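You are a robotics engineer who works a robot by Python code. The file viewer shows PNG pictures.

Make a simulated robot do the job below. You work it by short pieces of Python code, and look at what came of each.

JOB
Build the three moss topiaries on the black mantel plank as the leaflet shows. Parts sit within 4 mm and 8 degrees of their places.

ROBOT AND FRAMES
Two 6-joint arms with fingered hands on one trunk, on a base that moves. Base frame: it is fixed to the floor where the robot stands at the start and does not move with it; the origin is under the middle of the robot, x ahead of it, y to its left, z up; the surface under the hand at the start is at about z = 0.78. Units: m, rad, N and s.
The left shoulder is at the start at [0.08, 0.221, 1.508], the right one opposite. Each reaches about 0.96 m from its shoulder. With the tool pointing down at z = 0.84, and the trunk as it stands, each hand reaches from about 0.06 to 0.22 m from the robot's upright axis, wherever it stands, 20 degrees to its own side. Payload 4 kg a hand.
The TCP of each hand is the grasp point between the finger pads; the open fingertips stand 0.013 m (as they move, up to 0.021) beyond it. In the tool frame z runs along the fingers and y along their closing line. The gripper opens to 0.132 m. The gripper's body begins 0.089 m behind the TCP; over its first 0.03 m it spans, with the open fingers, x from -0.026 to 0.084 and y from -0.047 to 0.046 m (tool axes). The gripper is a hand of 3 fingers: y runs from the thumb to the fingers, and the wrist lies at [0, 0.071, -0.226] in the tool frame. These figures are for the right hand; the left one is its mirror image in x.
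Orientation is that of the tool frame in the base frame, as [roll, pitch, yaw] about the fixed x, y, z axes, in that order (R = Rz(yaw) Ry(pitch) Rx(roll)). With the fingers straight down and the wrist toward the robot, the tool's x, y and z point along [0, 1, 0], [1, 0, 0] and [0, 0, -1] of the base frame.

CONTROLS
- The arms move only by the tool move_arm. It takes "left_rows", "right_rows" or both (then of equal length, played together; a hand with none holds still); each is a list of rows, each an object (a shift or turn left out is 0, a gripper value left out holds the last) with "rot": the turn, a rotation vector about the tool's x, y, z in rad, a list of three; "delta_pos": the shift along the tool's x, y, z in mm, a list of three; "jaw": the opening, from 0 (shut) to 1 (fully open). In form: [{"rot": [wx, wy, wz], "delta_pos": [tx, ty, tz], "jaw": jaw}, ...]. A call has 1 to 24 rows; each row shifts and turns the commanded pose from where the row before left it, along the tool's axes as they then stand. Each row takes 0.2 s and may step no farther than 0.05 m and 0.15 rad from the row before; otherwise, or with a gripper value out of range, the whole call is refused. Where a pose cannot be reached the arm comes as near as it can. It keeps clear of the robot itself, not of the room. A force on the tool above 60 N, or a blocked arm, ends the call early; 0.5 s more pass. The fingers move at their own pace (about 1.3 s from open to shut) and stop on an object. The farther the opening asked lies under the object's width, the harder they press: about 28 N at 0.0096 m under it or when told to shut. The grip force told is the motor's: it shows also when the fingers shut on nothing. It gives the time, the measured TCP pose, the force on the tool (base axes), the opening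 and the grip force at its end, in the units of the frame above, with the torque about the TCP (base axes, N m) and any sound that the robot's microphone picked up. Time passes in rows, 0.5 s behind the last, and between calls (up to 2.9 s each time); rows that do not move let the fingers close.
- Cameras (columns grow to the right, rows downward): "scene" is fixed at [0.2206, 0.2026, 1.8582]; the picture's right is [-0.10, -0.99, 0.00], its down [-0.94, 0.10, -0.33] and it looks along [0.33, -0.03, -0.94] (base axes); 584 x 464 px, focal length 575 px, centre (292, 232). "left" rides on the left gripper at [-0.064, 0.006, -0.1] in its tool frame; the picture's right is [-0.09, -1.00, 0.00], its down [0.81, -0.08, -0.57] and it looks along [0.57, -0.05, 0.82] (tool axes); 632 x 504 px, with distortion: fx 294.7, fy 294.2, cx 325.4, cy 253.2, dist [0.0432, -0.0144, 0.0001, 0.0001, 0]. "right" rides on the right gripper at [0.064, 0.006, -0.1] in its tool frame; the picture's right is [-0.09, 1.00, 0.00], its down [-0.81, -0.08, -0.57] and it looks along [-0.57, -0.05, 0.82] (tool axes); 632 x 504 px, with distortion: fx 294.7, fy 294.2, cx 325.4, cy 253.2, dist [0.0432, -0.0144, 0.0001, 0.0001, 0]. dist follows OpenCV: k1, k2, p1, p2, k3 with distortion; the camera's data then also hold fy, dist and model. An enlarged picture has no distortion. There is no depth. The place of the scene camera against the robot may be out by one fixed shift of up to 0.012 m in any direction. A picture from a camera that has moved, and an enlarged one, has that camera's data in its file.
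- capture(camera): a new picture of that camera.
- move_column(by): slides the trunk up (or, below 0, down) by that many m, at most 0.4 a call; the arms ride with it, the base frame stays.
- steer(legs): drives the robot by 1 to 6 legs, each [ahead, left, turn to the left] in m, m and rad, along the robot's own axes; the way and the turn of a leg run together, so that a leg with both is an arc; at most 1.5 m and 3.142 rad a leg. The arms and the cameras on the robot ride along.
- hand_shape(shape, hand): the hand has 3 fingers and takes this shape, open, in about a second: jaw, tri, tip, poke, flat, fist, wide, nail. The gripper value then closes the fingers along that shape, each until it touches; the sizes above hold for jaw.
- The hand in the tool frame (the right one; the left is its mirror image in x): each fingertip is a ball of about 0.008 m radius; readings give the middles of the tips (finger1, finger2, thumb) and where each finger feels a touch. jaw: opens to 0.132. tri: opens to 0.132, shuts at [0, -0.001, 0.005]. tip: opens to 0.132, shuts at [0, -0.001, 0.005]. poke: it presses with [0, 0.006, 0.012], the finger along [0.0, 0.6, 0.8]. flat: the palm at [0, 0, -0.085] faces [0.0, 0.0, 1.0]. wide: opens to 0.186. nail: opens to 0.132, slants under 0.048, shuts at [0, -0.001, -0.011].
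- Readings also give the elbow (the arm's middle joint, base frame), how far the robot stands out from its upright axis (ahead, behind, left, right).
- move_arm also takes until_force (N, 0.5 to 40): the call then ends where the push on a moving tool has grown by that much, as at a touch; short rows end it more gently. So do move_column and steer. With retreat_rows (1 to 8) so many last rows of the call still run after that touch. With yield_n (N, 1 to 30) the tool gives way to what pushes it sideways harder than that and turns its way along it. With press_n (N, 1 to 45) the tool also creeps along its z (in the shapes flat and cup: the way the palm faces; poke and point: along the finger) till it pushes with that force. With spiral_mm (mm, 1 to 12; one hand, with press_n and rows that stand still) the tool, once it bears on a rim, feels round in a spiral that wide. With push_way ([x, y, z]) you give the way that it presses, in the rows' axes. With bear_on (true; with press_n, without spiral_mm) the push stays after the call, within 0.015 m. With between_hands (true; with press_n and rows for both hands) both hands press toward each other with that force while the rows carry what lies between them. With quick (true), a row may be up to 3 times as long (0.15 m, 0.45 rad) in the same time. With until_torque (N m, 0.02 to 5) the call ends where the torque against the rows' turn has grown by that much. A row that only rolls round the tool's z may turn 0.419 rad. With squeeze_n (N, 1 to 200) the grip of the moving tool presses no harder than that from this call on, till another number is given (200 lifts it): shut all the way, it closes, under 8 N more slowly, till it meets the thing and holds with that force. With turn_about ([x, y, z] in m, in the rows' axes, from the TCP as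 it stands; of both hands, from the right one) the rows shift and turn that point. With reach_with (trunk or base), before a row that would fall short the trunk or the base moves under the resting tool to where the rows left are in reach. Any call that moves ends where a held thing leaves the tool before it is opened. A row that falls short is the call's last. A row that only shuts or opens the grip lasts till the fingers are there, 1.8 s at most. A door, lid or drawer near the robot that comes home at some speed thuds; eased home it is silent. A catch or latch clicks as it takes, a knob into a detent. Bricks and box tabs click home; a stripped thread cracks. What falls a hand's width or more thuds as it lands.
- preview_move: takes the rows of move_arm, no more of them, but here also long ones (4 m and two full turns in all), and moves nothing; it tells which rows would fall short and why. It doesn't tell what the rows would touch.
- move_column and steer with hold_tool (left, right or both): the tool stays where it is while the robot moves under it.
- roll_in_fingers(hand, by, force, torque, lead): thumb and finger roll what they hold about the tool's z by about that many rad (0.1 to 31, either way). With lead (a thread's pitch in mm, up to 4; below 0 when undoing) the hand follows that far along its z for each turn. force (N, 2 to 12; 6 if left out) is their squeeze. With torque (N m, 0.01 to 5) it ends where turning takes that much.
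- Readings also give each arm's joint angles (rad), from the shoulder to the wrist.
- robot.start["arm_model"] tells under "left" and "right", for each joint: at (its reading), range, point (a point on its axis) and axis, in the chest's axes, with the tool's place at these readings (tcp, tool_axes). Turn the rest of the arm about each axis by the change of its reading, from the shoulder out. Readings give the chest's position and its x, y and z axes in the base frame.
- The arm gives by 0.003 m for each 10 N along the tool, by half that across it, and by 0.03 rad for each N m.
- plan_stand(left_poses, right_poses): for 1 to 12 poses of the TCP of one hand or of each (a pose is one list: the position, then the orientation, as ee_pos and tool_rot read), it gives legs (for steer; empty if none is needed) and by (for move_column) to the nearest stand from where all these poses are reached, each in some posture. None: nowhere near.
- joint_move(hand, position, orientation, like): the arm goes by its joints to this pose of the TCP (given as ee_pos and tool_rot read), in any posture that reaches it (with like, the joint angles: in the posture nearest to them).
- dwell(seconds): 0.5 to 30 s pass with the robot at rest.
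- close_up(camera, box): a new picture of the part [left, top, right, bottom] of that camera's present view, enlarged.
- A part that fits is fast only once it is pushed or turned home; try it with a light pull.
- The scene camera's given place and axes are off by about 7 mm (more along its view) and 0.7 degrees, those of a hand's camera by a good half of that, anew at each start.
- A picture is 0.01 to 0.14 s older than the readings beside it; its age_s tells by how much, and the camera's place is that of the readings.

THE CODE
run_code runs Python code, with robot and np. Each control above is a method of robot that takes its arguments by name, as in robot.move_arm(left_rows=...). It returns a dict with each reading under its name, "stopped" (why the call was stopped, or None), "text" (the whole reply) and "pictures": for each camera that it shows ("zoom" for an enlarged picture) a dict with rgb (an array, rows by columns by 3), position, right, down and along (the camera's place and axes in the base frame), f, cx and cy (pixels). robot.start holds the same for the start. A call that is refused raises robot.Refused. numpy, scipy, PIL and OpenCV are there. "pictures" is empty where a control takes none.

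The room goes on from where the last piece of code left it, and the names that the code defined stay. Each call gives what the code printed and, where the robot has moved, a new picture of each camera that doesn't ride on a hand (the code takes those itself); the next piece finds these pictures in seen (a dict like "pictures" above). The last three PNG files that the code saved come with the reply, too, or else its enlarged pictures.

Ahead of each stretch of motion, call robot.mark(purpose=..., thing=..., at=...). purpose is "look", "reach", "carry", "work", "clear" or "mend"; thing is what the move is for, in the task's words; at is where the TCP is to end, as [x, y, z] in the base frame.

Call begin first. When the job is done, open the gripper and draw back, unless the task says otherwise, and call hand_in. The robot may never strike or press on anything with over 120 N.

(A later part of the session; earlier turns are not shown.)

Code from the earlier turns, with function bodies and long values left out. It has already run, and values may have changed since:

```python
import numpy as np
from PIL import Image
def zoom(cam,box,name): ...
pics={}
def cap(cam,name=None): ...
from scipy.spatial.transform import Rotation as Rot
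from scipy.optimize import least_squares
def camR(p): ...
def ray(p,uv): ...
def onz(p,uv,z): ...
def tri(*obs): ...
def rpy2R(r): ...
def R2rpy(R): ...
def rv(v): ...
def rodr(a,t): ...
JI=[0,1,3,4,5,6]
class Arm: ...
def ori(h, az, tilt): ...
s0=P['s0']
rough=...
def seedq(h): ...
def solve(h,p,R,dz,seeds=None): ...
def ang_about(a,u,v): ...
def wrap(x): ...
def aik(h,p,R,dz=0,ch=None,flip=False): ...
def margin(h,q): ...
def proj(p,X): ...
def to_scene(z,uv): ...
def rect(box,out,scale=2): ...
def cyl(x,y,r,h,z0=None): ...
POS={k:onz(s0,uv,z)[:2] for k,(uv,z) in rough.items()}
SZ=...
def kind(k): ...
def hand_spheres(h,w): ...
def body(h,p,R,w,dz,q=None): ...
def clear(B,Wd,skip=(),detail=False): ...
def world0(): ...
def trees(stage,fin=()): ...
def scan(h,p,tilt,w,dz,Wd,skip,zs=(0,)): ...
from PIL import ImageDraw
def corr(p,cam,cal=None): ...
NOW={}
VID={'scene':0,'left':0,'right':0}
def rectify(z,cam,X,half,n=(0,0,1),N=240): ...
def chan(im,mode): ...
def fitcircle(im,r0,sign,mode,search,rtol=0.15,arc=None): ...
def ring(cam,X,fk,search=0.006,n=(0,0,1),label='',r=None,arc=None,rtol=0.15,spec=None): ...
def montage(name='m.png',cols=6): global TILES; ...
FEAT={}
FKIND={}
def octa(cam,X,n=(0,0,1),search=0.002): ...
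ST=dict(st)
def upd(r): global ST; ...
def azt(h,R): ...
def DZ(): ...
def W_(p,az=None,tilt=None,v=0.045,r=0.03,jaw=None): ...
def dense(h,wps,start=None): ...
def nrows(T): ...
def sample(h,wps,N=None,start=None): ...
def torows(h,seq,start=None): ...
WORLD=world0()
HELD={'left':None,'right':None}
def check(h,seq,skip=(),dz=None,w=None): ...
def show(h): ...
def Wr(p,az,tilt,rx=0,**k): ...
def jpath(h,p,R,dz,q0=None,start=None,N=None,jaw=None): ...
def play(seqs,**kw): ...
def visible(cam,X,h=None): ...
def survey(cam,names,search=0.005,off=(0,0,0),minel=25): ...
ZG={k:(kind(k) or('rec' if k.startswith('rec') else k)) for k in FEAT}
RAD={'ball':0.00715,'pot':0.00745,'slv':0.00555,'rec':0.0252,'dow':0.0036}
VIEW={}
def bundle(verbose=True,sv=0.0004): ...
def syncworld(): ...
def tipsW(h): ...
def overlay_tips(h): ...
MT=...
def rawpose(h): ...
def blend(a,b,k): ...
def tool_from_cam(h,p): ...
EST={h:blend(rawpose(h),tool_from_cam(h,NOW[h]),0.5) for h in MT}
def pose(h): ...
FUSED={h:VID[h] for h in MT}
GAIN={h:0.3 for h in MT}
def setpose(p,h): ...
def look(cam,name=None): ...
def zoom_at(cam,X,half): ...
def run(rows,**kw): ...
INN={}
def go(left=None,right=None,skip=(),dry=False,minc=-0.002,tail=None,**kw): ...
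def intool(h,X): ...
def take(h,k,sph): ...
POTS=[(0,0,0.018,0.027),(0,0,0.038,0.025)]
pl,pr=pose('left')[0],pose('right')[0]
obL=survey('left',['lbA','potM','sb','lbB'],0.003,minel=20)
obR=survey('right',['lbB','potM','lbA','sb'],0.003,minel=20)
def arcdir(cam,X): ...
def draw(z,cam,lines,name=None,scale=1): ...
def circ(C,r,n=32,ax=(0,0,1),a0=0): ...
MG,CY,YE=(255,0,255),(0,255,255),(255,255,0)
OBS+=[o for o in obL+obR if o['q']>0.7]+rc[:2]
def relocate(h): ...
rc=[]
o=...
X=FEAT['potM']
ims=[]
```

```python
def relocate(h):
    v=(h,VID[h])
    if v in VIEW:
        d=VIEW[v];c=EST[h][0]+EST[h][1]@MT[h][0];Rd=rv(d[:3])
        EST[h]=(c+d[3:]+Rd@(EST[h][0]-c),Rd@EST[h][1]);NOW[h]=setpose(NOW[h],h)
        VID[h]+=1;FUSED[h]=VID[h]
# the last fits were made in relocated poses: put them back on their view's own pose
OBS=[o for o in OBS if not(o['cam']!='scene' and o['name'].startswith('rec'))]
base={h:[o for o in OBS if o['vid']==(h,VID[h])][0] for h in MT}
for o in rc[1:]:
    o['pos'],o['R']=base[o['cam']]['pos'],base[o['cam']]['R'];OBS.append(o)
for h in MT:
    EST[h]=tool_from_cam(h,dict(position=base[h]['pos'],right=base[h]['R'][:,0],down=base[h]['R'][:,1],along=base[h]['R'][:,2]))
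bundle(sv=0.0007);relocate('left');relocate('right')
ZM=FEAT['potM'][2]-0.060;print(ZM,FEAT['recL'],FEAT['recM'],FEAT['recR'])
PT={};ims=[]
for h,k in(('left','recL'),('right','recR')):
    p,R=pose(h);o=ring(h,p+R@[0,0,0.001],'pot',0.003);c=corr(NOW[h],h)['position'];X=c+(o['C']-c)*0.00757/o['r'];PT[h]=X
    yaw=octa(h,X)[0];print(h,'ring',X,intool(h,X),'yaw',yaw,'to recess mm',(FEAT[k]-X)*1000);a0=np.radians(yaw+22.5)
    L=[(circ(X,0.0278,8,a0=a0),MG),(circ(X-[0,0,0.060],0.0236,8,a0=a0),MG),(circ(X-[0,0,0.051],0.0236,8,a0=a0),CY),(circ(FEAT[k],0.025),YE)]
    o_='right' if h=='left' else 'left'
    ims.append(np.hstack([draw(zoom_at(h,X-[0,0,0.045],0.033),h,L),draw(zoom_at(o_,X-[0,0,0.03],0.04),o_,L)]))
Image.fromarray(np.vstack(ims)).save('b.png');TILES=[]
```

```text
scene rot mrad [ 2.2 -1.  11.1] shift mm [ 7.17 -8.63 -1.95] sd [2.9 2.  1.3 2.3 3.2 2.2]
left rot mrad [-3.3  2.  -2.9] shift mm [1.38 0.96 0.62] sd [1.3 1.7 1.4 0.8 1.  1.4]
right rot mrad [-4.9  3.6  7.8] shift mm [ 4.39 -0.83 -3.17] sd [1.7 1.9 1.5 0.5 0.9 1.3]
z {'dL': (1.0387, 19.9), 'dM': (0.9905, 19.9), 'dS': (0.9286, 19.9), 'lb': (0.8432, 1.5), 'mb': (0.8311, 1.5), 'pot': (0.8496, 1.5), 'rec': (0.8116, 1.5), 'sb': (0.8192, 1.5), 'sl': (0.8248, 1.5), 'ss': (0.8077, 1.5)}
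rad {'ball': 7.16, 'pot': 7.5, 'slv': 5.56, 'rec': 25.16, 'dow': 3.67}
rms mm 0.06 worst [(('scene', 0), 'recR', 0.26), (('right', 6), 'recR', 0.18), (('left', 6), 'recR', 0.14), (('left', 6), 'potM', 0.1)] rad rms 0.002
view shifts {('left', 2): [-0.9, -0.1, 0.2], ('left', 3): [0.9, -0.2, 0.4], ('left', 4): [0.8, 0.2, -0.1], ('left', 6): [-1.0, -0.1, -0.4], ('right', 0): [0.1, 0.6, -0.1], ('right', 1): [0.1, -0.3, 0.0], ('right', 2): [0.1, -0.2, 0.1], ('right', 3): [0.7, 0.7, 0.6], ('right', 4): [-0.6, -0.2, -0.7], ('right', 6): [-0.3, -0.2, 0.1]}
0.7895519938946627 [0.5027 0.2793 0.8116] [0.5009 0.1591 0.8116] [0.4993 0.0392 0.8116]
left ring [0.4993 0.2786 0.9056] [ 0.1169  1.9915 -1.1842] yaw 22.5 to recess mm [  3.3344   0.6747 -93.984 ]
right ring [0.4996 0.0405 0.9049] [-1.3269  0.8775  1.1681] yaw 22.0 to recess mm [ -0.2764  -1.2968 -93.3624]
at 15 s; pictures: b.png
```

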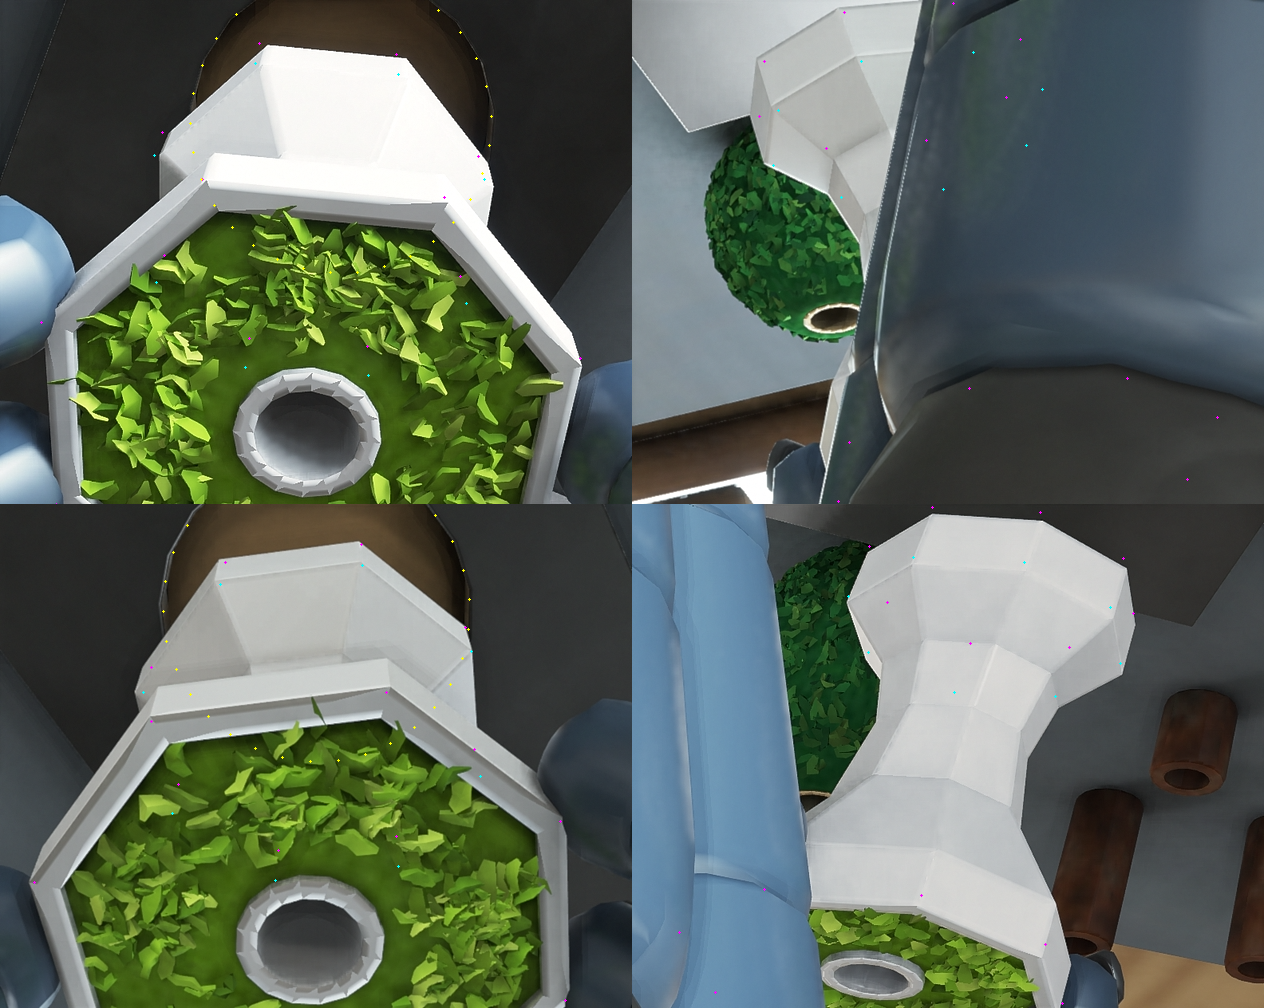

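```python
def wrow(h,d,**k):
    return dict(delta_pos=[float(x) for x in pose(h)[1].T@np.array(d,float)],**k)
robot.mark(purpose='carry',thing='outer two pots',at=[*FEAT['recL'][:2],0.864])
pl,pr=pose('left')[0],pose('right')[0]
go(left=[W_(pl+[0.0022,0.0008,-0.029],v=0.015)],right=[W_(pr+[-0.0007,-0.0011,-0.029],v=0.015)],skip=('plank',))
r=run({h:[wrow(h,[0,0,-d]) for d in[2.5,2.5,2.5,2,1.5,1.2,1.2,1.2]] for h in MT},until_force=3)
show('left');show('right')
look('left','l1');look('right','r1')
```

```text
left: 3 rows, joint margin (0.17, 0), max dq 0.03, clearance (0.0582, 'ssA', 49, 2), other arm 0.095
  right: 3 rows, joint margin (0.58, 0), max dq 0.03, clearance (0.0521, 'lbC', 49, 2), other arm 0.095
  left p [0.5039 0.2802 0.8755] az 111.3 tilt 0.1 side -0.0 F [0.3, -0.2, -0.5] w 0.0497 gf 9.6 dz -0.050
    innov mm [ 2.9 -0.5  0.9]
  right p [0.4994 0.038  0.8768] az 245.3 tilt 0.3 side 0.0 F [-0.1, -0.6, -0.2] w 0.0502 gf 10.5 dz -0.050
    innov mm [ 1.1  0.5 -1.8]
  STOPPED: stopped in row 5 (left hand): the force on the tool changed by as much as was asked; the commanded pose now lies on the row's line, as far along as the tool got
  > stopped in row 5 (left hand): the force on the tool changed by as much as was asked; the commanded pose now lies on the row's line, as far along as the tool got
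  left p [0.5043 0.2799 0.8703] az 111.3 tilt 0.1 side -0.1 F [-0.5, 0.5, 0.7] w 0.0499 gf 10.2 dz -0.050
  right p [0.4997 0.0379 0.8685] az 245.4 tilt 0.3 side 0.0 F [-1.1, 0.2, -0.6] w 0.0502 gf 9.9 dz -0.050
at 18 s; pictures: scene, l1.png, r1.png
```

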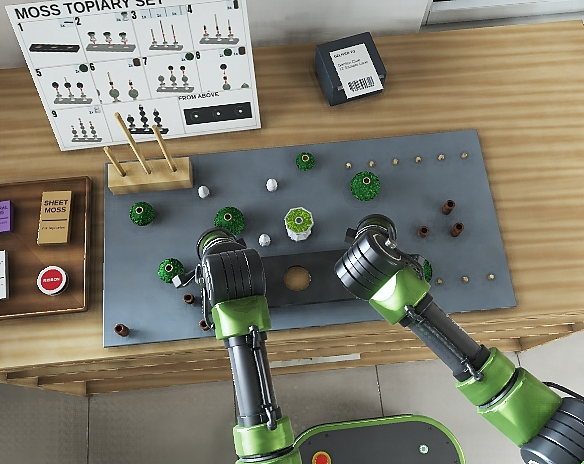

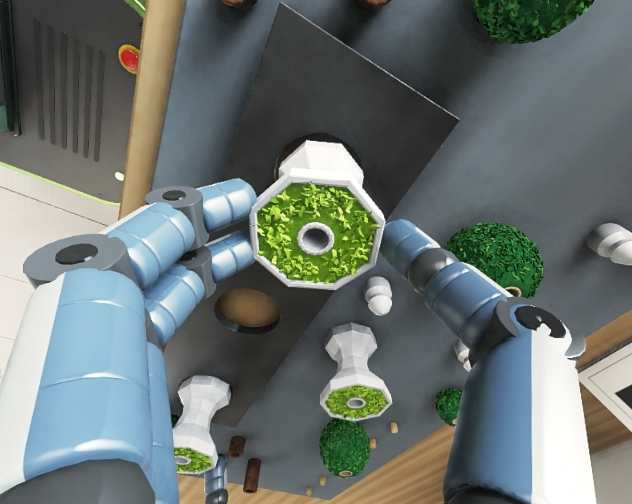

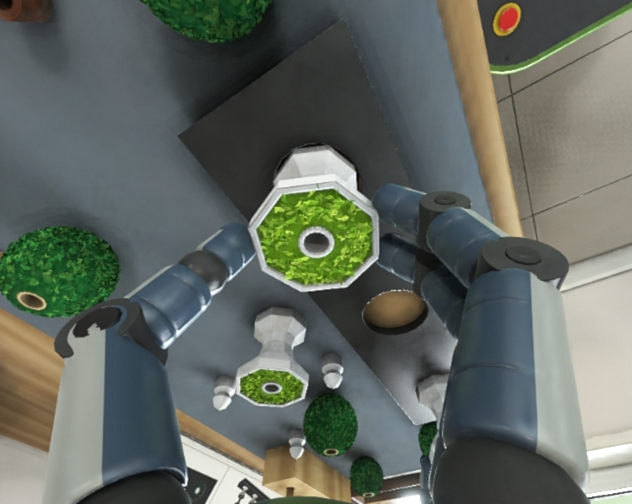

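```python
obL=survey('left',['potM','lbB','sb'],0.003,minel=15);obR=survey('right',['lbB','potM','lbA'],0.003,minel=15);TILES=[]
OBS+=[o for o in obL+obR if o['q']>0.7];bundle(sv=0.001,verbose=False);print(VIEW[('left',VID['left'])],VIEW[('right',VID['right'])]);relocate('left');relocate('right')
ims=[]
for h,k in(('left','recL'),('right','recR')):
    p,R=pose(h);o=ring(h,p+R@[0,0,0.001],'pot',0.003);c=corr(NOW[h],h)['position'];X=c+(o['C']-c)*0.00757/o['r'];PT[h]=X
    yaw=octa(h,X)[0];print(h,p,'ring',X,intool(h,X),'yaw',yaw,'to recess mm',(FEAT[k]-X)*1000);a0=np.radians(yaw+22.5)
    L=[(circ(X-[0,0,0.060],0.0236,8,a0=a0),MG),(circ(X-[0,0,0.051],0.0236,8,a0=a0),CY),(circ(FEAT[k],0.025),YE)]
    o_='right' if h=='left' else 'left'
    ims.append(np.hstack([draw(zoom_at(h,X-[0,0,0.055],0.025),h,L),draw(zoom_at(o_,X-[0,0,0.05],0.03),o_,L)]))
Image.fromarray(np.vstack(ims)).save('b.png');TILES=[]
```

```text
left potM [0.6014 0.1437 0.8496] d [-0.5902 -0.002 ] r 7.44 q 0.92
  left lbB [0.6704 0.0038 0.8432] d [-0.6619  0.0559] r 7.22 q 0.84
  left sb [0.7439 0.1139 0.8192] d [-1.007  -0.0855] r 6.91 q 0.51
  right lbB [0.6697 0.0037 0.8432] d [-1.375  -0.0038] r 7.14 q 0.99
  right potM [0.6011 0.1426 0.8496] d [-0.8858 -1.0864] r 7.40 q 0.96
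  right lbA [0.6256 0.2749 0.8432] d [-1.105  -1.9468] r 7.10 q 0.94
[ 0.0001 -0.      0.0002  0.0003  0.0001  0.0001] [ 0.0001 -0.0002 -0.0001 -0.0002 -0.0001  0.0007]
left [0.5046 0.2801 0.8702] ring [0.5028 0.2787 0.8704] [ 0.659   2.1895 -0.2175] yaw 23.0 to recess mm [ -0.1622   0.6487 -59.24  ]
right [0.4993 0.0374 0.8692] ring [0.4986 0.0383 0.8688] [-0.5639  0.9717  0.3682] yaw 22.0 to recess mm [  0.7087   0.9217 -57.6367]
at 18 s; pictures: b.png
```

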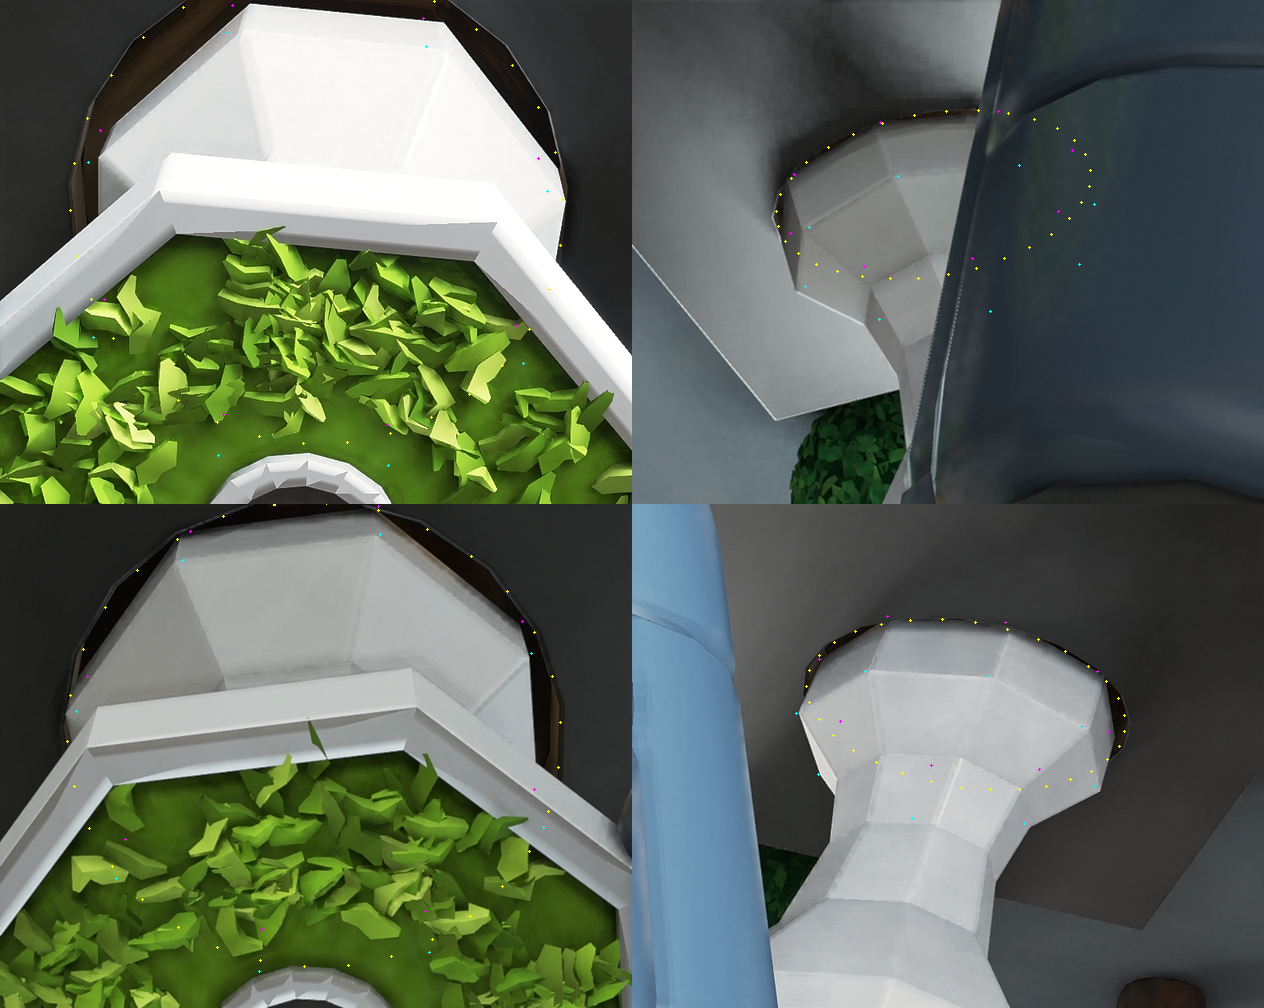

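```python
ds=[1.5,1.5,1.2,1.2,1.0,1.0]
r=run({'left':[wrow('left',[-1.8,0,0])]+[wrow('left',[0,0,-d]) for d in ds],'right':[wrow('right',[0,0.8,0])]+[wrow('right',[0,0,-d*0.8]) for d in ds]},until_force=3)
show('left');show('right')
ims=[]
for h,k in(('left','recL'),('right','recR')):
    look(h)
for h,k in(('left','recL'),('right','recR')):
    o_='right' if h=='left' else 'left'
    ims.append(np.hstack([draw(zoom_at(h,FEAT[k],0.027),h,[]),draw(zoom_at(o_,FEAT[k]+[0,0,0.005],0.03),o_,[])]))
Image.fromarray(np.vstack(ims)).save('b.png')
```

```text
left p [0.5027 0.2801 0.8632] az 111.3 tilt 0.2 side -0.1 F [1.0, 0.6, 0.2] w 0.0499 gf 9.6 dz -0.049
  right p [0.4993 0.0382 0.8633] az 245.3 tilt 0.3 side 0.0 F [0.0, 1.1, -0.2] w 0.0502 gf 10.2 dz -0.049
at 20 s; pictures: scene, b.png
```

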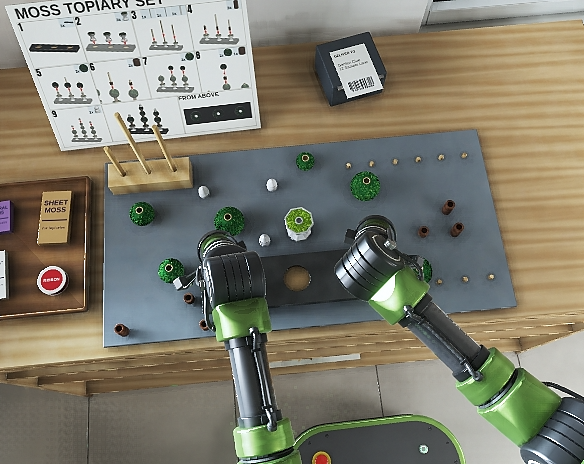

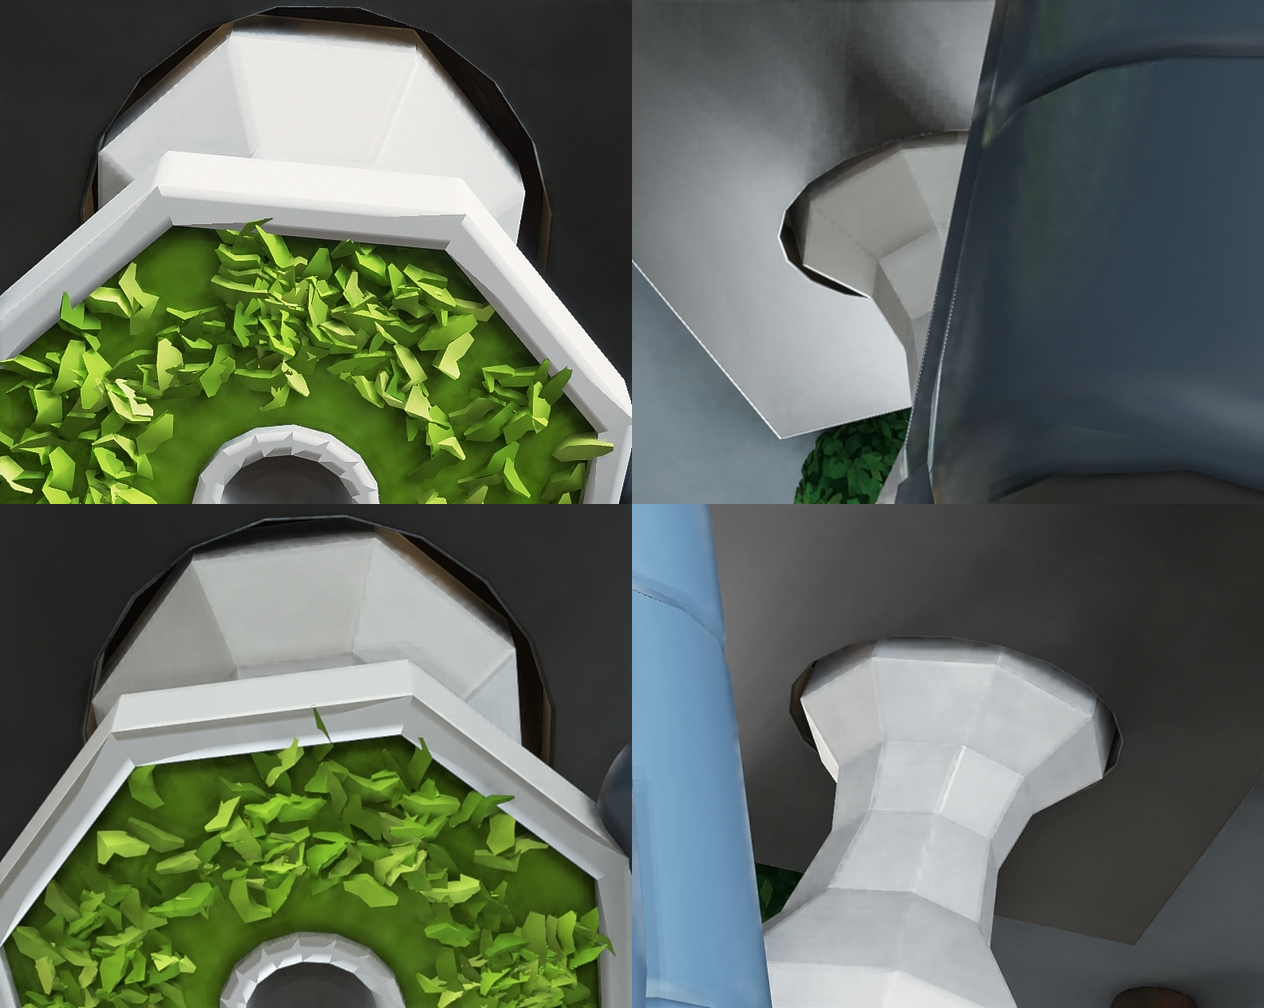

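```python
r=run({h:[wrow(h,[0,0,-d]) for d in[0.9]*5] for h in MT},until_force=3)
show('left');show('right');print(ST['left_ee_pos'],ST['right_ee_pos'])
```

```text
STOPPED: stopped in row 3 (left hand): the force on the tool changed by as much as was asked; the commanded pose now lies on the row's line, as far along as the tool got
  > stopped in row 3 (left hand): the force on the tool changed by as much as was asked; the commanded pose now lies on the row's line, as far along as the tool got
  left p [0.5026 0.2799 0.865 ] az 111.3 tilt 0.1 side -0.1 F [-0.1, 0.4, 0.4] w 0.05 gf 9.8 dz -0.050
  right p [0.4993 0.0377 0.8627] az 245.4 tilt 0.3 side 0.0 F [1.1, -0.3, 0.0] w 0.0502 gf 9.8 dz -0.050
[0.5024, 0.2794, 0.865] [0.4994, 0.0368, 0.8627]
at 21 s; pictures: scene
```

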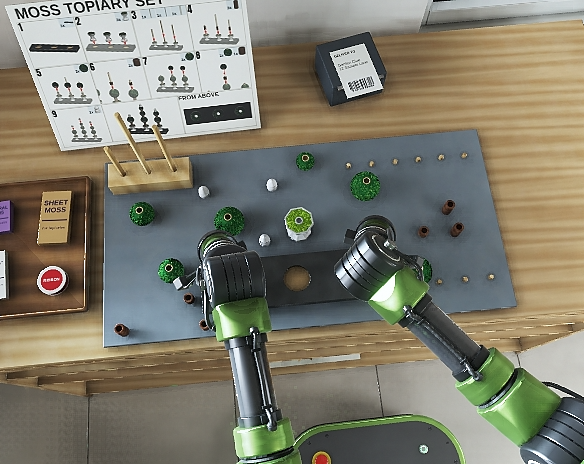

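```python
look('left');look('right')
def on_toolx(h,pic,uv,x):
    c=dict(pic);c['position']=MT[h][0];c['right'],c['down'],c['along']=MT[h][1].T
    o,d=ray(corr(c,h),uv);return (o+d*(x-o[0])/d[0])*1000
for nm,uv,x in(('thumb dip',(433,266),0),('thumb pip',(540,320),-0.011),('f1 dip',(174,196),-0.021),('f1 pip',(78,254),-0.023),('f2 dip',(190,256),0.003),('thumb prox',(513,480),-0.003)):print('w50',nm,on_toolx('left',NOW['left'],uv,x))
for nm,uv,x in(('thumb pip',(565,330),-0.011),('f1 dip',(129,195),-0.021),('f1 pip',(38,261),-0.023),('thumb prox',(530,480),-0.003)):print('w85',nm,on_toolx('left',NOW['left'],uv,x))
for nm,uv,x in(('thumb pip',(548,322),-0.011),('f1 dip',(78,194),-0.021),('f1 pip',(30,259),-0.023)):print('w132',nm,on_toolx('left',pics['l0'],uv,x))
```

```text
w50 thumb dip [  0.     -41.6836 -12.9083]
w50 thumb pip [-11.     -54.9877 -47.6087]
w50 f1 dip [-21.      46.3693 -16.262 ]
w50 f1 pip [-23.      51.0369 -49.9719]
w50 f2 dip [  3.      46.3921 -14.1912]
w50 thumb prox [ -3.     -34.5627 -79.2978]
w85 thumb pip [-11.     -59.5257 -50.3716]
w85 f1 dip [-21.      58.1771 -18.2938]
w85 f1 pip [-23.      56.2764 -53.0108]
w85 thumb prox [ -3.     -37.7331 -79.165 ]
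w132 thumb pip [-11.     -56.7347 -48.0956]
w132 f1 dip [-21.      70.6425 -20.5303]
w132 f1 pip [-23.      58.0238 -52.5866]
at 21 s; pictures: none, as the robot has not moved
```

```python
def hand_spheres(h,w):
    s=1 if h=='right' else -1;S=[];k=max(0.085-w,0)
    J=np.array([[w/2+0.008,0.005,0.008],[w/2+0.016+k*0.11-max(w-0.085,0)*0.25,-0.018+k*0.09,0.0095],[0.058-k*0.17,-0.052+k*0.09,0.012],[0.035,-0.088,0.012]])
    for t in(0,0.5,1,1.33,1.66,2,2.5):
        y,z,r=[np.interp(t,[0,1,2,3],J[:,j]) for j in range(3)]
        S+= [(0.012,y,z,r),(-0.012,y,z,r),(0,-y,z,r)]
    for y in(-0.02,0,0.02):
        for z in(-0.113,-0.135): S.append((0,y,z,0.029))
    S+=[(-0.032*s,0,-0.115,0.015),(0.045*s,0.006,-0.108,0.014),(0.07*s,0.006,-0.107,0.019)]
    for t in np.linspace(0,1,4): S.append((0,0.071*(0.2+0.8*t),-0.16-0.066*t,0.036+0.01*t))
    return np.array(S)
def go(left=None,right=None,skip=(),dry=False,minc=-0.002,tail=None,open_=None,**kw):
    Wp={h:w for h,w in(('left',left),('right',right)) if w}
    N=max(nrows(dense(h,w)[1]) for h,w in Wp.items());head=[{'jaw':open_/0.132}] if open_ else []
    seqs={h:sample(h,w,N) for h,w in Wp.items()};rows={h:head+torows(h,s)+(tail or []) for h,s in seqs.items()};N+=len(tail or [])+len(head)
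    cs=[check(h,s,skip,w=open_) for h,s in seqs.items()]
    if dry or min(c[0] for c in cs)<0.03:
        t=robot.preview_move(**{h+'_rows':r[:24] for h,r in rows.items()})['text'];print('  preview:',t.split('\n')[0][:400])
        if dry:return
        assert 'every row is in reach' in t
    assert min(c[1] for c in cs)>minc and min(c[2] for c in cs)>0.005,'too close'
    n=int(np.ceil(N/np.ceil(N/24)))
    for i in range(0,N,n):
        r=run({h:x[i:i+n] for h,x in rows.items()},**kw)
        if r['stopped']:break
    for h in Wp: show(h);print('    innov mm',np.round(INN[h],1))
    return r
_sync=syncworld
def syncworld():
    _sync();c=FEAT['recM'];WORLD['plank']=[('box',(c[0]-0.049,c[1]-0.181,ZM),(c[0]+0.049,c[1]+0.181,0.812))]
    c=FEAT['dL'] if 'dL' in FEAT else FEAT['dL_0'];WORLD['block']=[('box',(c[0]-0.026,c[1]-0.081,ZM),(c[0]+0.026,c[1]+0.081,0.826))]
    WORLD['mat']=[('box',(0.3,-0.4,0.7),(1.0,0.8,ZM))]
SZ.update(pot=(0.028,0.06),sl=(0.0095,0.036),ss=(0.0095,0.019),lb=(0.029,0.054),mb=(0.023,0.042),sb=(0.018,0.030))
sc=corr(s0,'scene')
for k in('fA','fB','fC'):POS[k]=onz(sc,rough[k][0],0.804)[:2]
syncworld();HELD['left']=HELD['right']=None
for t in 'LR':WORLD['T'+t]=cyl(*FEAT['rec'+t][:2],0.028,0.06,0.804)
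pl,pr=pose('left')[0],pose('right')[0];X=FEAT['potM'];Y=FEAT['slR1']
robot.mark(purpose='reach',thing='third pot',at=[X[0],X[1],0.8505])
go(left=[W_(pl+[0,0,0.05],r=0.025,v=0.03),W_([X[0],X[1],0.91],139.8,0,r=0.03,v=0.04),W_([X[0],X[1],0.8505],139.8,0,v=0.025)],
   right=[W_(pr+[0,0,0.06],r=0.03,v=0.03),W_([Y[0]-0.01,Y[1],0.905],210,30,jaw=0.045)],open_=0.076,skip=('potM',))
look('left','l1');look('right','r1')
```

```text
left: 10 rows, joint margin (0.17, 0), max dq 0.19, clearance (0.0128, 'TL', 2, 0), other arm -0.037
  right: 10 rows, joint margin (0.55, 2), max dq 0.08, clearance (0.0122, 'TR', 2, 0), other arm 0.097
Traceback (most recent call last):
  File "code44", line 41, in <module>
    go(left=[W_(pl+[0,0,0.05],r=0.025,v=0.03),W_([X[0],X[1],0.91],139.8,0,r=0.03,v=0.04),W_([X[0],X[1],0.8505],139.8,0,v=0.025)],
    ~~^^^^^^^^^^^^^^^^^^^^^^^^^^^^^^^^^^^^^^^^^^^^^^^^^^^^^^^^^^^^^^^^^^^^^^^^^^^^^^^^^^^^^^^^^^^^^^^^^^^^^^^^^^^^^^^^^^^^^^^^^^^
  File "code44", line 22, in go
    assert min(c[1] for c in cs)>minc and min(c[2] for c in cs)>0.005,'too close'
           ^^^^^^^^^^^^^^^^^^^^^^^^^^^^^^^^^^^^^^^^^^^^^^^^^^^^^^^^^^
AssertionError: too close
at 21 s; pictures: none, as the robot has not moved
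```

```python
def check(h,seq,skip=(),dz=None,w=None,oseq=None):
    dz=DZ() if dz is None else dz;w=ST[h+'_grip_width'] if w is None else w;mm=(9,);cc=(9,);qp=None;jump=0
    o='left' if h=='right' else 'right';Bo,_=body(o,*pose(o),ST[o+'_grip_width'],DZ(),np.array(ST[o+'_joint angles'])[JI]);oo=9
    for i,(p,R,jaw) in enumerate(seq):
        if jaw is not None:w=jaw
        B,q=body(h,p,R,w,dz);m=margin(h,q)
        if m<mm[0]:mm=(round(float(m),2),i)
        if q is None:continue
        if oseq is not None:
            b,_=body(o,oseq[i][0],oseq[i][1],0.08,dz);Bo=Bo if b is None else b
        if qp is not None:jump=max(jump,np.abs(q-qp).max())
        qp=q
        if HELD[h] is not None: B=np.r_[B,np.c_[p+HELD[h][:,:3]@R.T,HELD[h][:,3]]]
        c=clear(B,WORLD,skip,True)
        if c[0]<cc[0]:cc=c+(i,)
        oo=min(oo,(np.linalg.norm(B[:,None,:3]-Bo[None,:,:3],axis=2)-B[:,None,3]-Bo[None,:,3]).min())
    print('  %s: %d rows, joint margin %s, max dq %.2f, clearance %s, other arm %.3f'%(h,len(seq),mm,jump,cc,oo))
    return mm[0],cc[0],oo
def go(left=None,right=None,skip=(),dry=False,minc=0.0,tail=None,open_=None,**kw):
    Wp={h:w for h,w in(('left',left),('right',right)) if w}
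    N=max(nrows(dense(h,w)[1]) for h,w in Wp.items())
    op=open_ if isinstance(open_,dict) else ({h:open_ for h in Wp} if open_ else {})
    seqs={h:sample(h,w,N) for h,w in Wp.items()};rows={h:([{'jaw':op[h]/0.132} if h in op else {}] if op else [])+torows(h,s)+(tail or []) for h,s in seqs.items()};N=len(list(rows.values())[0])
    cs=[check(h,s,skip,w=op.get(h),oseq=seqs.get('left' if h=='right' else 'right')) for h,s in seqs.items()]
    if dry or min(c[0] for c in cs)<0.03:
        t=robot.preview_move(**{h+'_rows':r[:24] for h,r in rows.items()})['text'];print('  preview:',t.split('\n')[0][:400])
        if dry:return
        assert 'every row is in reach' in t
    assert min(c[1] for c in cs)>minc and min(c[2] for c in cs)>0.005,'too close'
    n=int(np.ceil(N/np.ceil(N/24)))
    for i in range(0,N,n):
        r=run({h:x[i:i+n] for h,x in rows.items()},**kw)
        if r['stopped']:break
    for h in Wp: show(h);print('    innov mm',np.round(INN[h],1))
    return r
go(left=[W_(pl+[0,0,0.05],r=0.025,v=0.03),W_([X[0],X[1],0.91],139.8,0,r=0.03,v=0.04),W_([X[0],X[1],0.8505],139.8,0,v=0.025)],
   right=[W_(pr+[0,0,0.06],r=0.03,v=0.03),W_([Y[0]-0.01,Y[1],0.905],210,30,jaw=0.045)],open_=0.076,skip=('potM',))
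look('left','l1');look('right','r1')
```

```text
left: 10 rows, joint margin (0.17, 0), max dq 0.19, clearance (0.0128, 'TL', 2, 0), other arm 0.088
  right: 10 rows, joint margin (0.55, 2), max dq 0.08, clearance (0.0122, 'TR', 2, 0), other arm 0.088
  left p [0.6009 0.1435 0.85  ] az 139.6 tilt 0.0 side -0.2 F [0.0, -0.6, 0.3] w 0.0745 gf 0.1 dz -0.050
    innov mm [-2.  -0.5 -1. ]
  right p [ 0.6012 -0.1517  0.9064] az 210.0 tilt 30.0 side -0.1 F [-0.4, 0.7, -0.2] w 0.0436 gf 0.1 dz -0.050
    innov mm [0.2 4.  2.7]
at 25 s; pictures: scene, l1.png, r1.png
```

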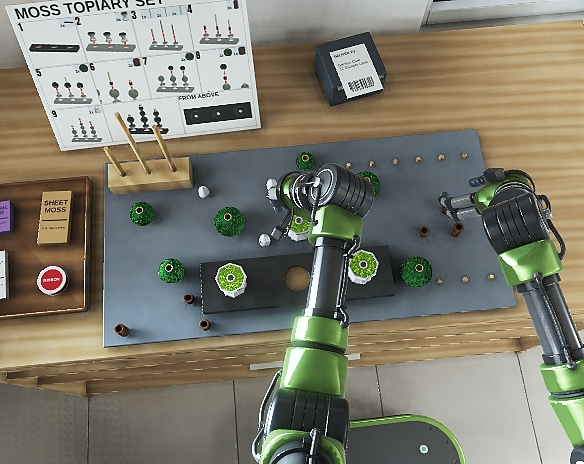

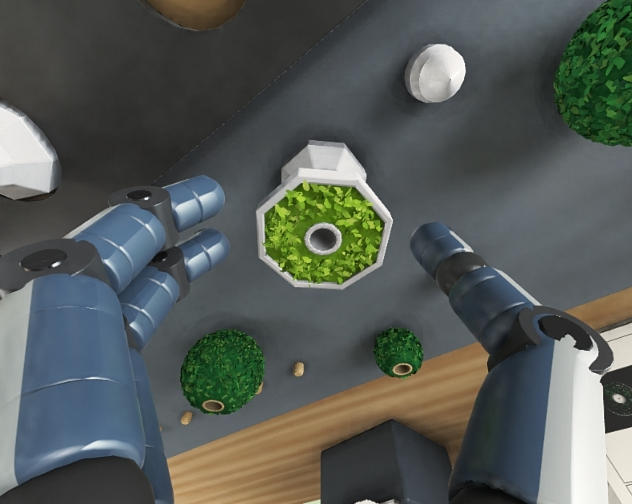

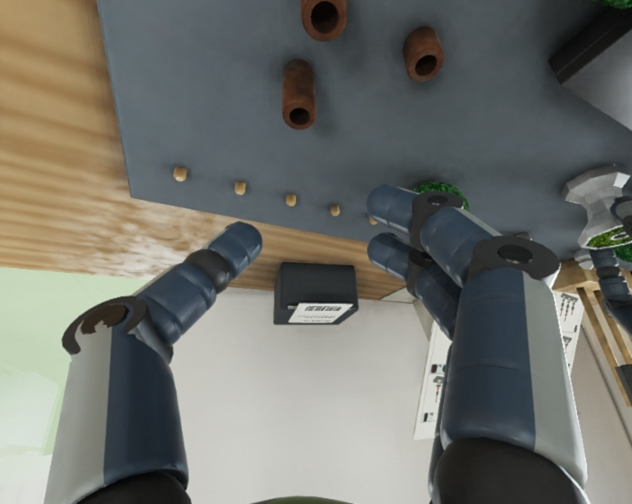

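```python
def rebundle(obs,verbose=False,sv=0.001):
    global OBS
    OBS+=[o for o in obs if o['q']>0.7];bundle(sv=sv,verbose=verbose)
    for h in MT:
        v=(h,VID[h])
        if v in VIEW:print('  relocate',h,np.round(VIEW[v]*1000,1));relocate(h)
obL=survey('left',['potM','lbB','sb'],0.003,minel=15);obR=survey('right',['slR1','slR2','ssC'],0.005,minel=15);montage('a.png')
rebundle(obL+obR,True)
print(intool('left',FEAT['potM']),octa('left',FEAT['potM']));TILES=[];show('right');print(ST['right_ee_pos'])
```

```text
left potM [0.6022 0.1434 0.8492] d [ 0.2937 -0.3451] r 7.55 q 0.74
  left lbB [0.6728 0.0016 0.8429] d [ 1.7283 -2.1537] r 7.29 q 0.84
  left sb [0.7462 0.114  0.8188] d [ 1.2331 -0.037 ] r 7.22 q 0.97
  right slR1 [ 0.6108 -0.153   0.8245] d [-0.2907  0.6817] r 5.61 q 0.88
  right slR2 [ 0.5629 -0.1603  0.8245] d [-0.3565  0.5599] r 5.62 q 0.92
  right ssC [ 0.5689 -0.0971  0.8074] d [-0.3402  0.786 ] r 5.60 q 0.93
scene rot mrad [ 1.8 -1.1 11.1] shift mm [ 7.32 -8.83 -1.39] sd [2.7 1.9 1.4 2.3 3.  2.3]
left rot mrad [-3.2  2.3 -2.2] shift mm [1.33 0.69 1.12] sd [1.2 1.6 1.5 0.8 1.  1.4]
right rot mrad [-5.3  3.1  7.4] shift mm [ 4.39 -1.18 -2.87] sd [1.5 1.7 1.6 0.6 0.9 1.2]
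z {'dL': (1.0388, 19.9), 'dM': (0.9907, 19.9), 'dS': (0.9283, 19.9), 'lb': (0.8429, 1.4), 'mb': (0.8307, 1.4), 'pot': (0.8492, 1.4), 'rec': (0.8111, 1.4), 'sb': (0.8187, 1.4), 'sl': (0.8244, 1.4), 'ss': (0.8074, 1.4)}
rad {'ball': 7.16, 'pot': 7.48, 'slv': 5.57, 'rec': 25.15, 'dow': 3.67}
rms mm 0.06 worst [(('scene', 0), 'recR', 0.25), (('right', 6), 'recR', 0.17), (('left', 6), 'recR', 0.15), (('left', 13), 'lbB', 0.14)] rad rms 0.003
view shifts {('left', 6): [-1.1, -0.1, -0.3], ('left', 9): [0.4, 0.1, 0.2], ('left', 13): [0.1, -0.1, -0.9], ('right', 6): [-0.4, -0.2, -0.0], ('right', 9): [-0.2, -0.0, 0.7], ('right', 13): [0.3, -0.4, -0.2]}
  relocate right [-0.1 -0.  -0.1  0.3 -0.4 -0.2]
  relocate left [ 0.7 -0.2 -1.2  0.1 -0.1 -0.9]
[ 0.4139 -0.7385 -0.342 ] (np.float64(5.0), np.float64(0.02299999999999999))
  right p [ 0.6014 -0.1523  0.9064] az 210.0 tilt 30.0 side -0.2 F [-0.4, 0.7, -0.2] w 0.0436 gf 0.1 dz -0.050
[0.6013, -0.1497, 0.9077]
at 25 s; pictures: a.png
```

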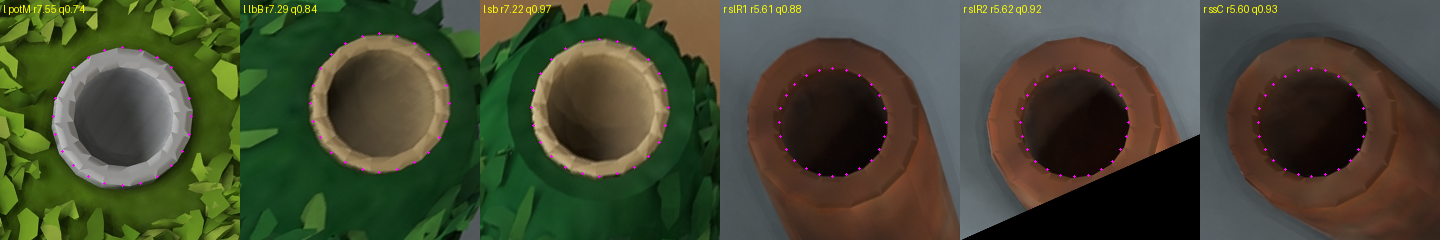

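```python
def run(rows,**kw):
    r=upd(robot.move_arm(**{h+'_rows':x for h,x in rows.items()},**kw))
    for h in MT:
        p,R=EST[h];dist=0;path=[p]
        for row in rows.get(h,[]):
            d=np.array(row.get('delta_pos',[0,0,0]))/1000;w=np.array(row.get('rot',[0,0,0]),float);p=p+R@d;R=R@rv(w);dist+=np.linalg.norm(d)+0.15*np.linalg.norm(w);path.append(p)
        raw=rawpose(h);g=min(0.06+dist*0.6,0.3)
        if h in rows and(r['stopped'] or 'press_n' in kw):
            D=np.concatenate([np.linspace(a,b,20) for a,b in zip(path,path[1:])]);p=D[np.linalg.norm(D-raw[0],axis=1).argmin()];g=0.35
            if 'press_n' in kw:p=np.r_[p[:2],raw[0][2]]
        if np.linalg.norm(raw[0]-p)>0.006 or np.linalg.norm(Rot.from_matrix(R.T@raw[1]).as_rotvec())>0.02: g=1;print('  pose differs from the plan',h)
        GAIN[h]=g;INN[h]=(raw[0]-p)*1000;EST[h]=blend((p,R),raw,g)
    known=('clock','left_','right_','left j','right j','trunk','robot x','stands out','chest')
    for l in r['text'].split('\n'):
        if l and not l.startswith(known):print('  >',l[:200])
    return r
robot.mark(purpose='reach',thing='third pot',at=list(FEAT['potM']))
r=run({'left':[{'delta_pos':[0,-2.0,-1.0],'jaw':0.47},{'jaw':0}]},squeeze_n=10);show('left');print(ST.get('left_touch'))
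assert 0.047<ST['left_grip_width']<0.053
take('left','potM',POTS);pl=pose('left')[0];X=FEAT['recM']
robot.mark(purpose='carry',thing='third pot',at=[X[0],X[1],0.885])
go(left=[W_(pl+[0,0,0.05],r=0.02,v=0.025),W_([X[0],X[1],0.90],156.3,0,r=0.015,v=0.035),W_([X[0],X[1],0.882],156.3,0,v=0.02)],skip=('mat',))
look('left','l1')
```

```text
left p [0.6024 0.1449 0.8498] az 139.4 tilt 0.0 side -0.3 F [-0.1, -0.4, -0.8] w 0.0496 gf 9.7 dz -0.050
[[-0.0097, 0.0274, 0.0048], [0.0096, 0.0281, 0.0051], [0.0019, -0.0262, 0.0035]]
  left: 7 rows, joint margin (0.35, 5), max dq 0.11, clearance (0.007, 'plank', 49, 6), other arm 0.149
  left p [0.5009 0.1594 0.8822] az 156.3 tilt -0.0 side -0.0 F [-0.6, 1.1, -0.7] w 0.0491 gf 9.4 dz -0.050
    innov mm [0.3 1.7 1. ]
at 29 s; pictures: scene, l1.png
```

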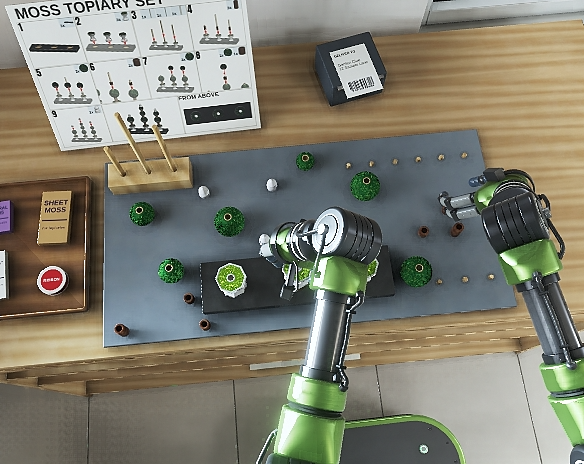

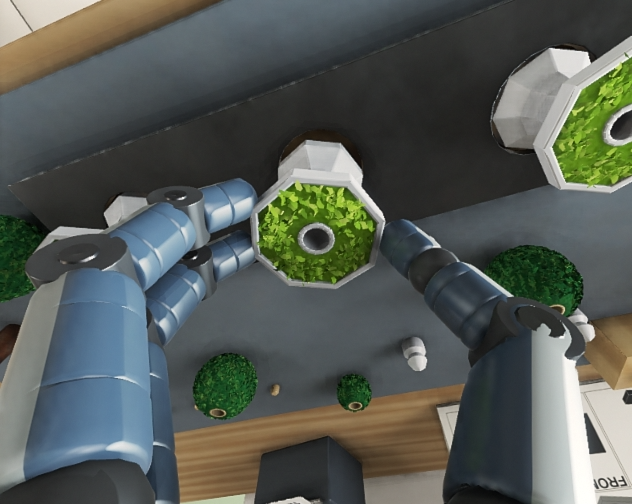

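```python
h,k='left','recM'
obL=survey('left',['lbB','sb'],0.003,minel=15)
o=ring(h,FEAT[k],'rec',0.003,label=k,rtol=0.005,r=RAD['rec'],arc=(arcdir(h,FEAT[k]),1.35));print(o['C'],FEAT[k],o['r'],o['q']);TILES=[]
rebundle(obL)
p,R=pose(h);o=ring(h,p+R@[0,0,0.001],'pot',0.003);c=corr(NOW[h],h)['position'];X=c+(o['C']-c)*0.00757/o['r']
yaw=octa(h,X)[0];print(h,p,'ring',X,intool(h,X),'yaw',yaw,'to recess mm',(FEAT[k]-X)*1000);a0=np.radians(yaw+22.5)
L=[(circ(X-[0,0,0.060],0.0236,8,a0=a0),MG),(circ(X-[0,0,0.051],0.0236,8,a0=a0),CY),(circ(FEAT[k],0.025),YE)]
draw(zoom_at(h,FEAT[k],0.027),h,L,'b.png',1.6);TILES=[]
```

```text
left lbB [0.673  0.0018 0.8429] d [ 2.0438 -1.9595] r 7.32 q 0.83
  left sb [0.7474 0.1132 0.8187] d [ 2.5764 -0.7777] r 7.26 q 0.82
[0.5045 0.1558 0.8111] [0.5009 0.1591 0.8111] 0.024523702419308815 0.3846153846153846
  relocate left [ 0.1  0.5  0.1  0.2  0.1 -1. ]
left [0.5013 0.1599 0.8809] ring [0.5024 0.1572 0.8787] [2.0881 1.9468 2.2554] yaw 21.5 to recess mm [ -1.4784   1.8476 -67.5423]
at 29 s; pictures: b.png
```

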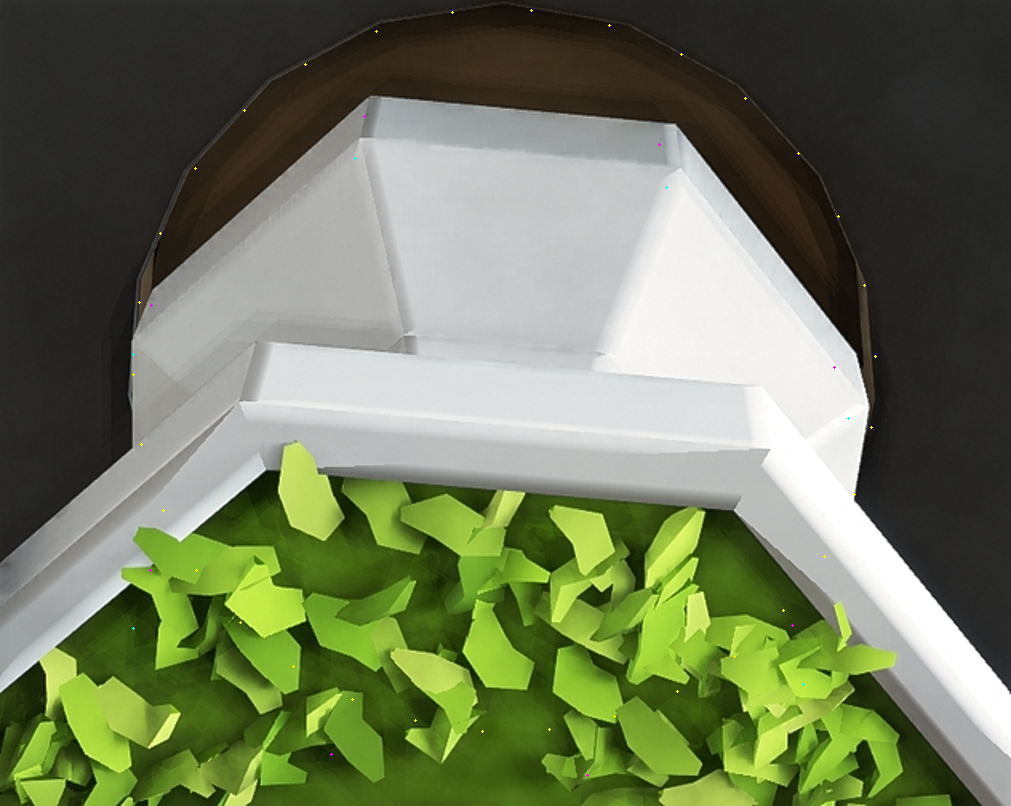

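```python
z=corr(zoom_at(h,FEAT[k],0.027),h)
px=np.array([(372,96),(676,125),(362,139),(681,169),(133,340),(868,405)])/1.6
def foot(x): 
    a=np.radians(x[3]+22.5);return np.r_[circ(x[:3],0.0236,8,a0=a),circ(x[:3]+[0,0,0.009],0.0236,8,a0=a)]
x0=np.r_[X[0]-0.001,X[1]+0.001,p[2]-0.0607,yaw];U=proj(z,foot(x0));idx=[np.linalg.norm(U-q,axis=1).argmin() for q in px];print(idx)
s=least_squares(lambda x:np.r_[(proj(z,foot(x))[idx]-px).ravel()/1.5,(x[2]-x0[2])/0.001],x0,x_scale=[1e-3,1e-3,1e-3,1]);print(s.x,np.round(s.fun,1),intool(h,s.x[:3]))
d=FEAT[k]-s.x[:3];print(d*1000)
robot.mark(purpose='carry',thing='third pot',at=[*FEAT[k][:2],0.864])
D=(s.x[2]-0.8035)*1000;print(D)
r=run({'left':[wrow(h,[d[0]*1000,d[1]*1000,-4]),wrow(h,[0,0,-(D-13)]),wrow(h,[0,0,-3]),wrow(h,[0,0,-2.5]),wrow(h,[0,0,-2])]+[wrow(h,[0,0,-1])]*4},until_force=3);show(h);print(ST['left_ee_pos'])
look(h);draw(zoom_at(h,FEAT[k],0.027),h,[],'b.png');
```

```text
[np.int64(3), np.int64(2), np.int64(11), np.int64(10), np.int64(12), np.int64(9)]
[ 0.5007  0.1585  0.8218 21.5014] [-0.2  0.2 -0.7  0.1  0.4 -0.3  0.1 -0.3  0.9 -0.  -0.5  0.2  1.5] [ 0.1547  1.5351 59.1661]
[  0.2089   0.6049 -10.6359]
18.27951550621565
  > stopped in row 9 (left hand): the force on the tool changed by as much as was asked; the commanded pose now lies on the row's line, as far along as the tool got
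  left p [0.5014 0.1603 0.8649] az 156.2 tilt -0.2 side -0.1 F [-0.9, -0.3, 0.4] w 0.0491 gf 9.7 dz -0.050
[0.5014, 0.1599, 0.8649]
at 31 s; pictures: scene, b.png
```

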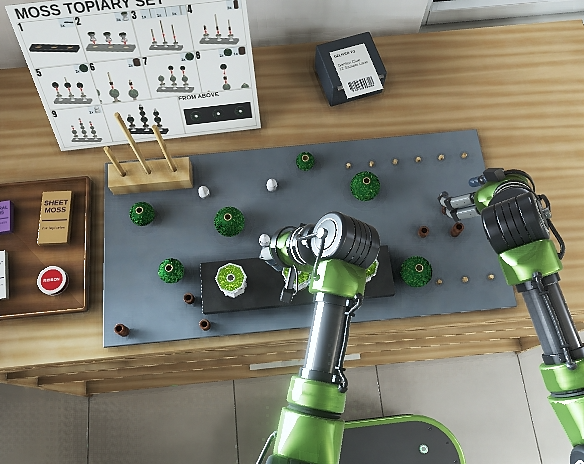

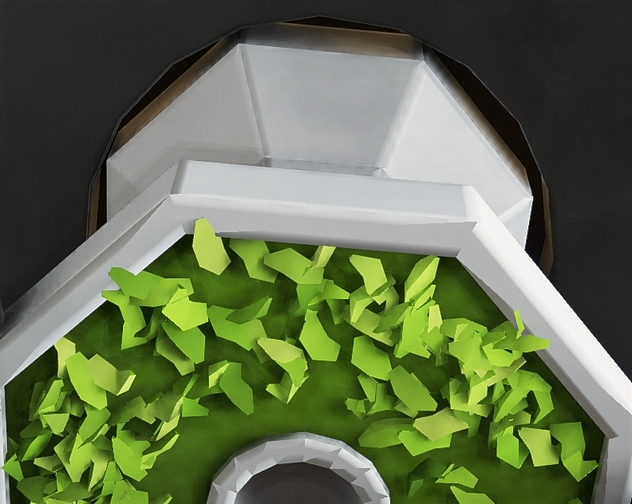

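```python
HELD['left']=None;WORLD['TM']=cyl(*FEAT['recM'][:2],0.028,0.06,0.804)
pl=pose('left')[0];X=FEAT['dL']
robot.mark(purpose='reach',thing='long stem',at=[X[0],X[1],0.99])
go(left=[W_(pl+[0,0,0.05],r=0.025,v=0.03),W_([X[0]-0.055,X[1]-0.04,1.085],142,0)],open_=0.074)
r=upd(robot.hand_shape(shape='tip',hand='left'));GAIN['left']=0.15;show('left');print(ST['left_fingertips'])
look('left','l1');look('scene')
```

```text
left: 11 rows, joint margin (0.31, 1), max dq 0.12, clearance (0.0125, 'TM', 0, 0), other arm 0.149
  left p [0.6949 0.3891 1.0848] az 142.1 tilt 0.1 side 0.0 F [-0.5, 0.8, 0.1] w 0.0728 gf 0.0 dz -0.050
    innov mm [-0.7  2.2 -0.8]
  left p [0.6949 0.3891 1.0848] az 142.1 tilt 0.1 side 0.0 F [0.2, -0.9, -0.2] w 0.1311 gf 0.1 dz -0.050
[[-0.0126, 0.0727, 0.0055], [0.0113, 0.073, 0.006], [0.0, -0.0732, 0.0046]]
at 36 s; pictures: scene, l1.png
```

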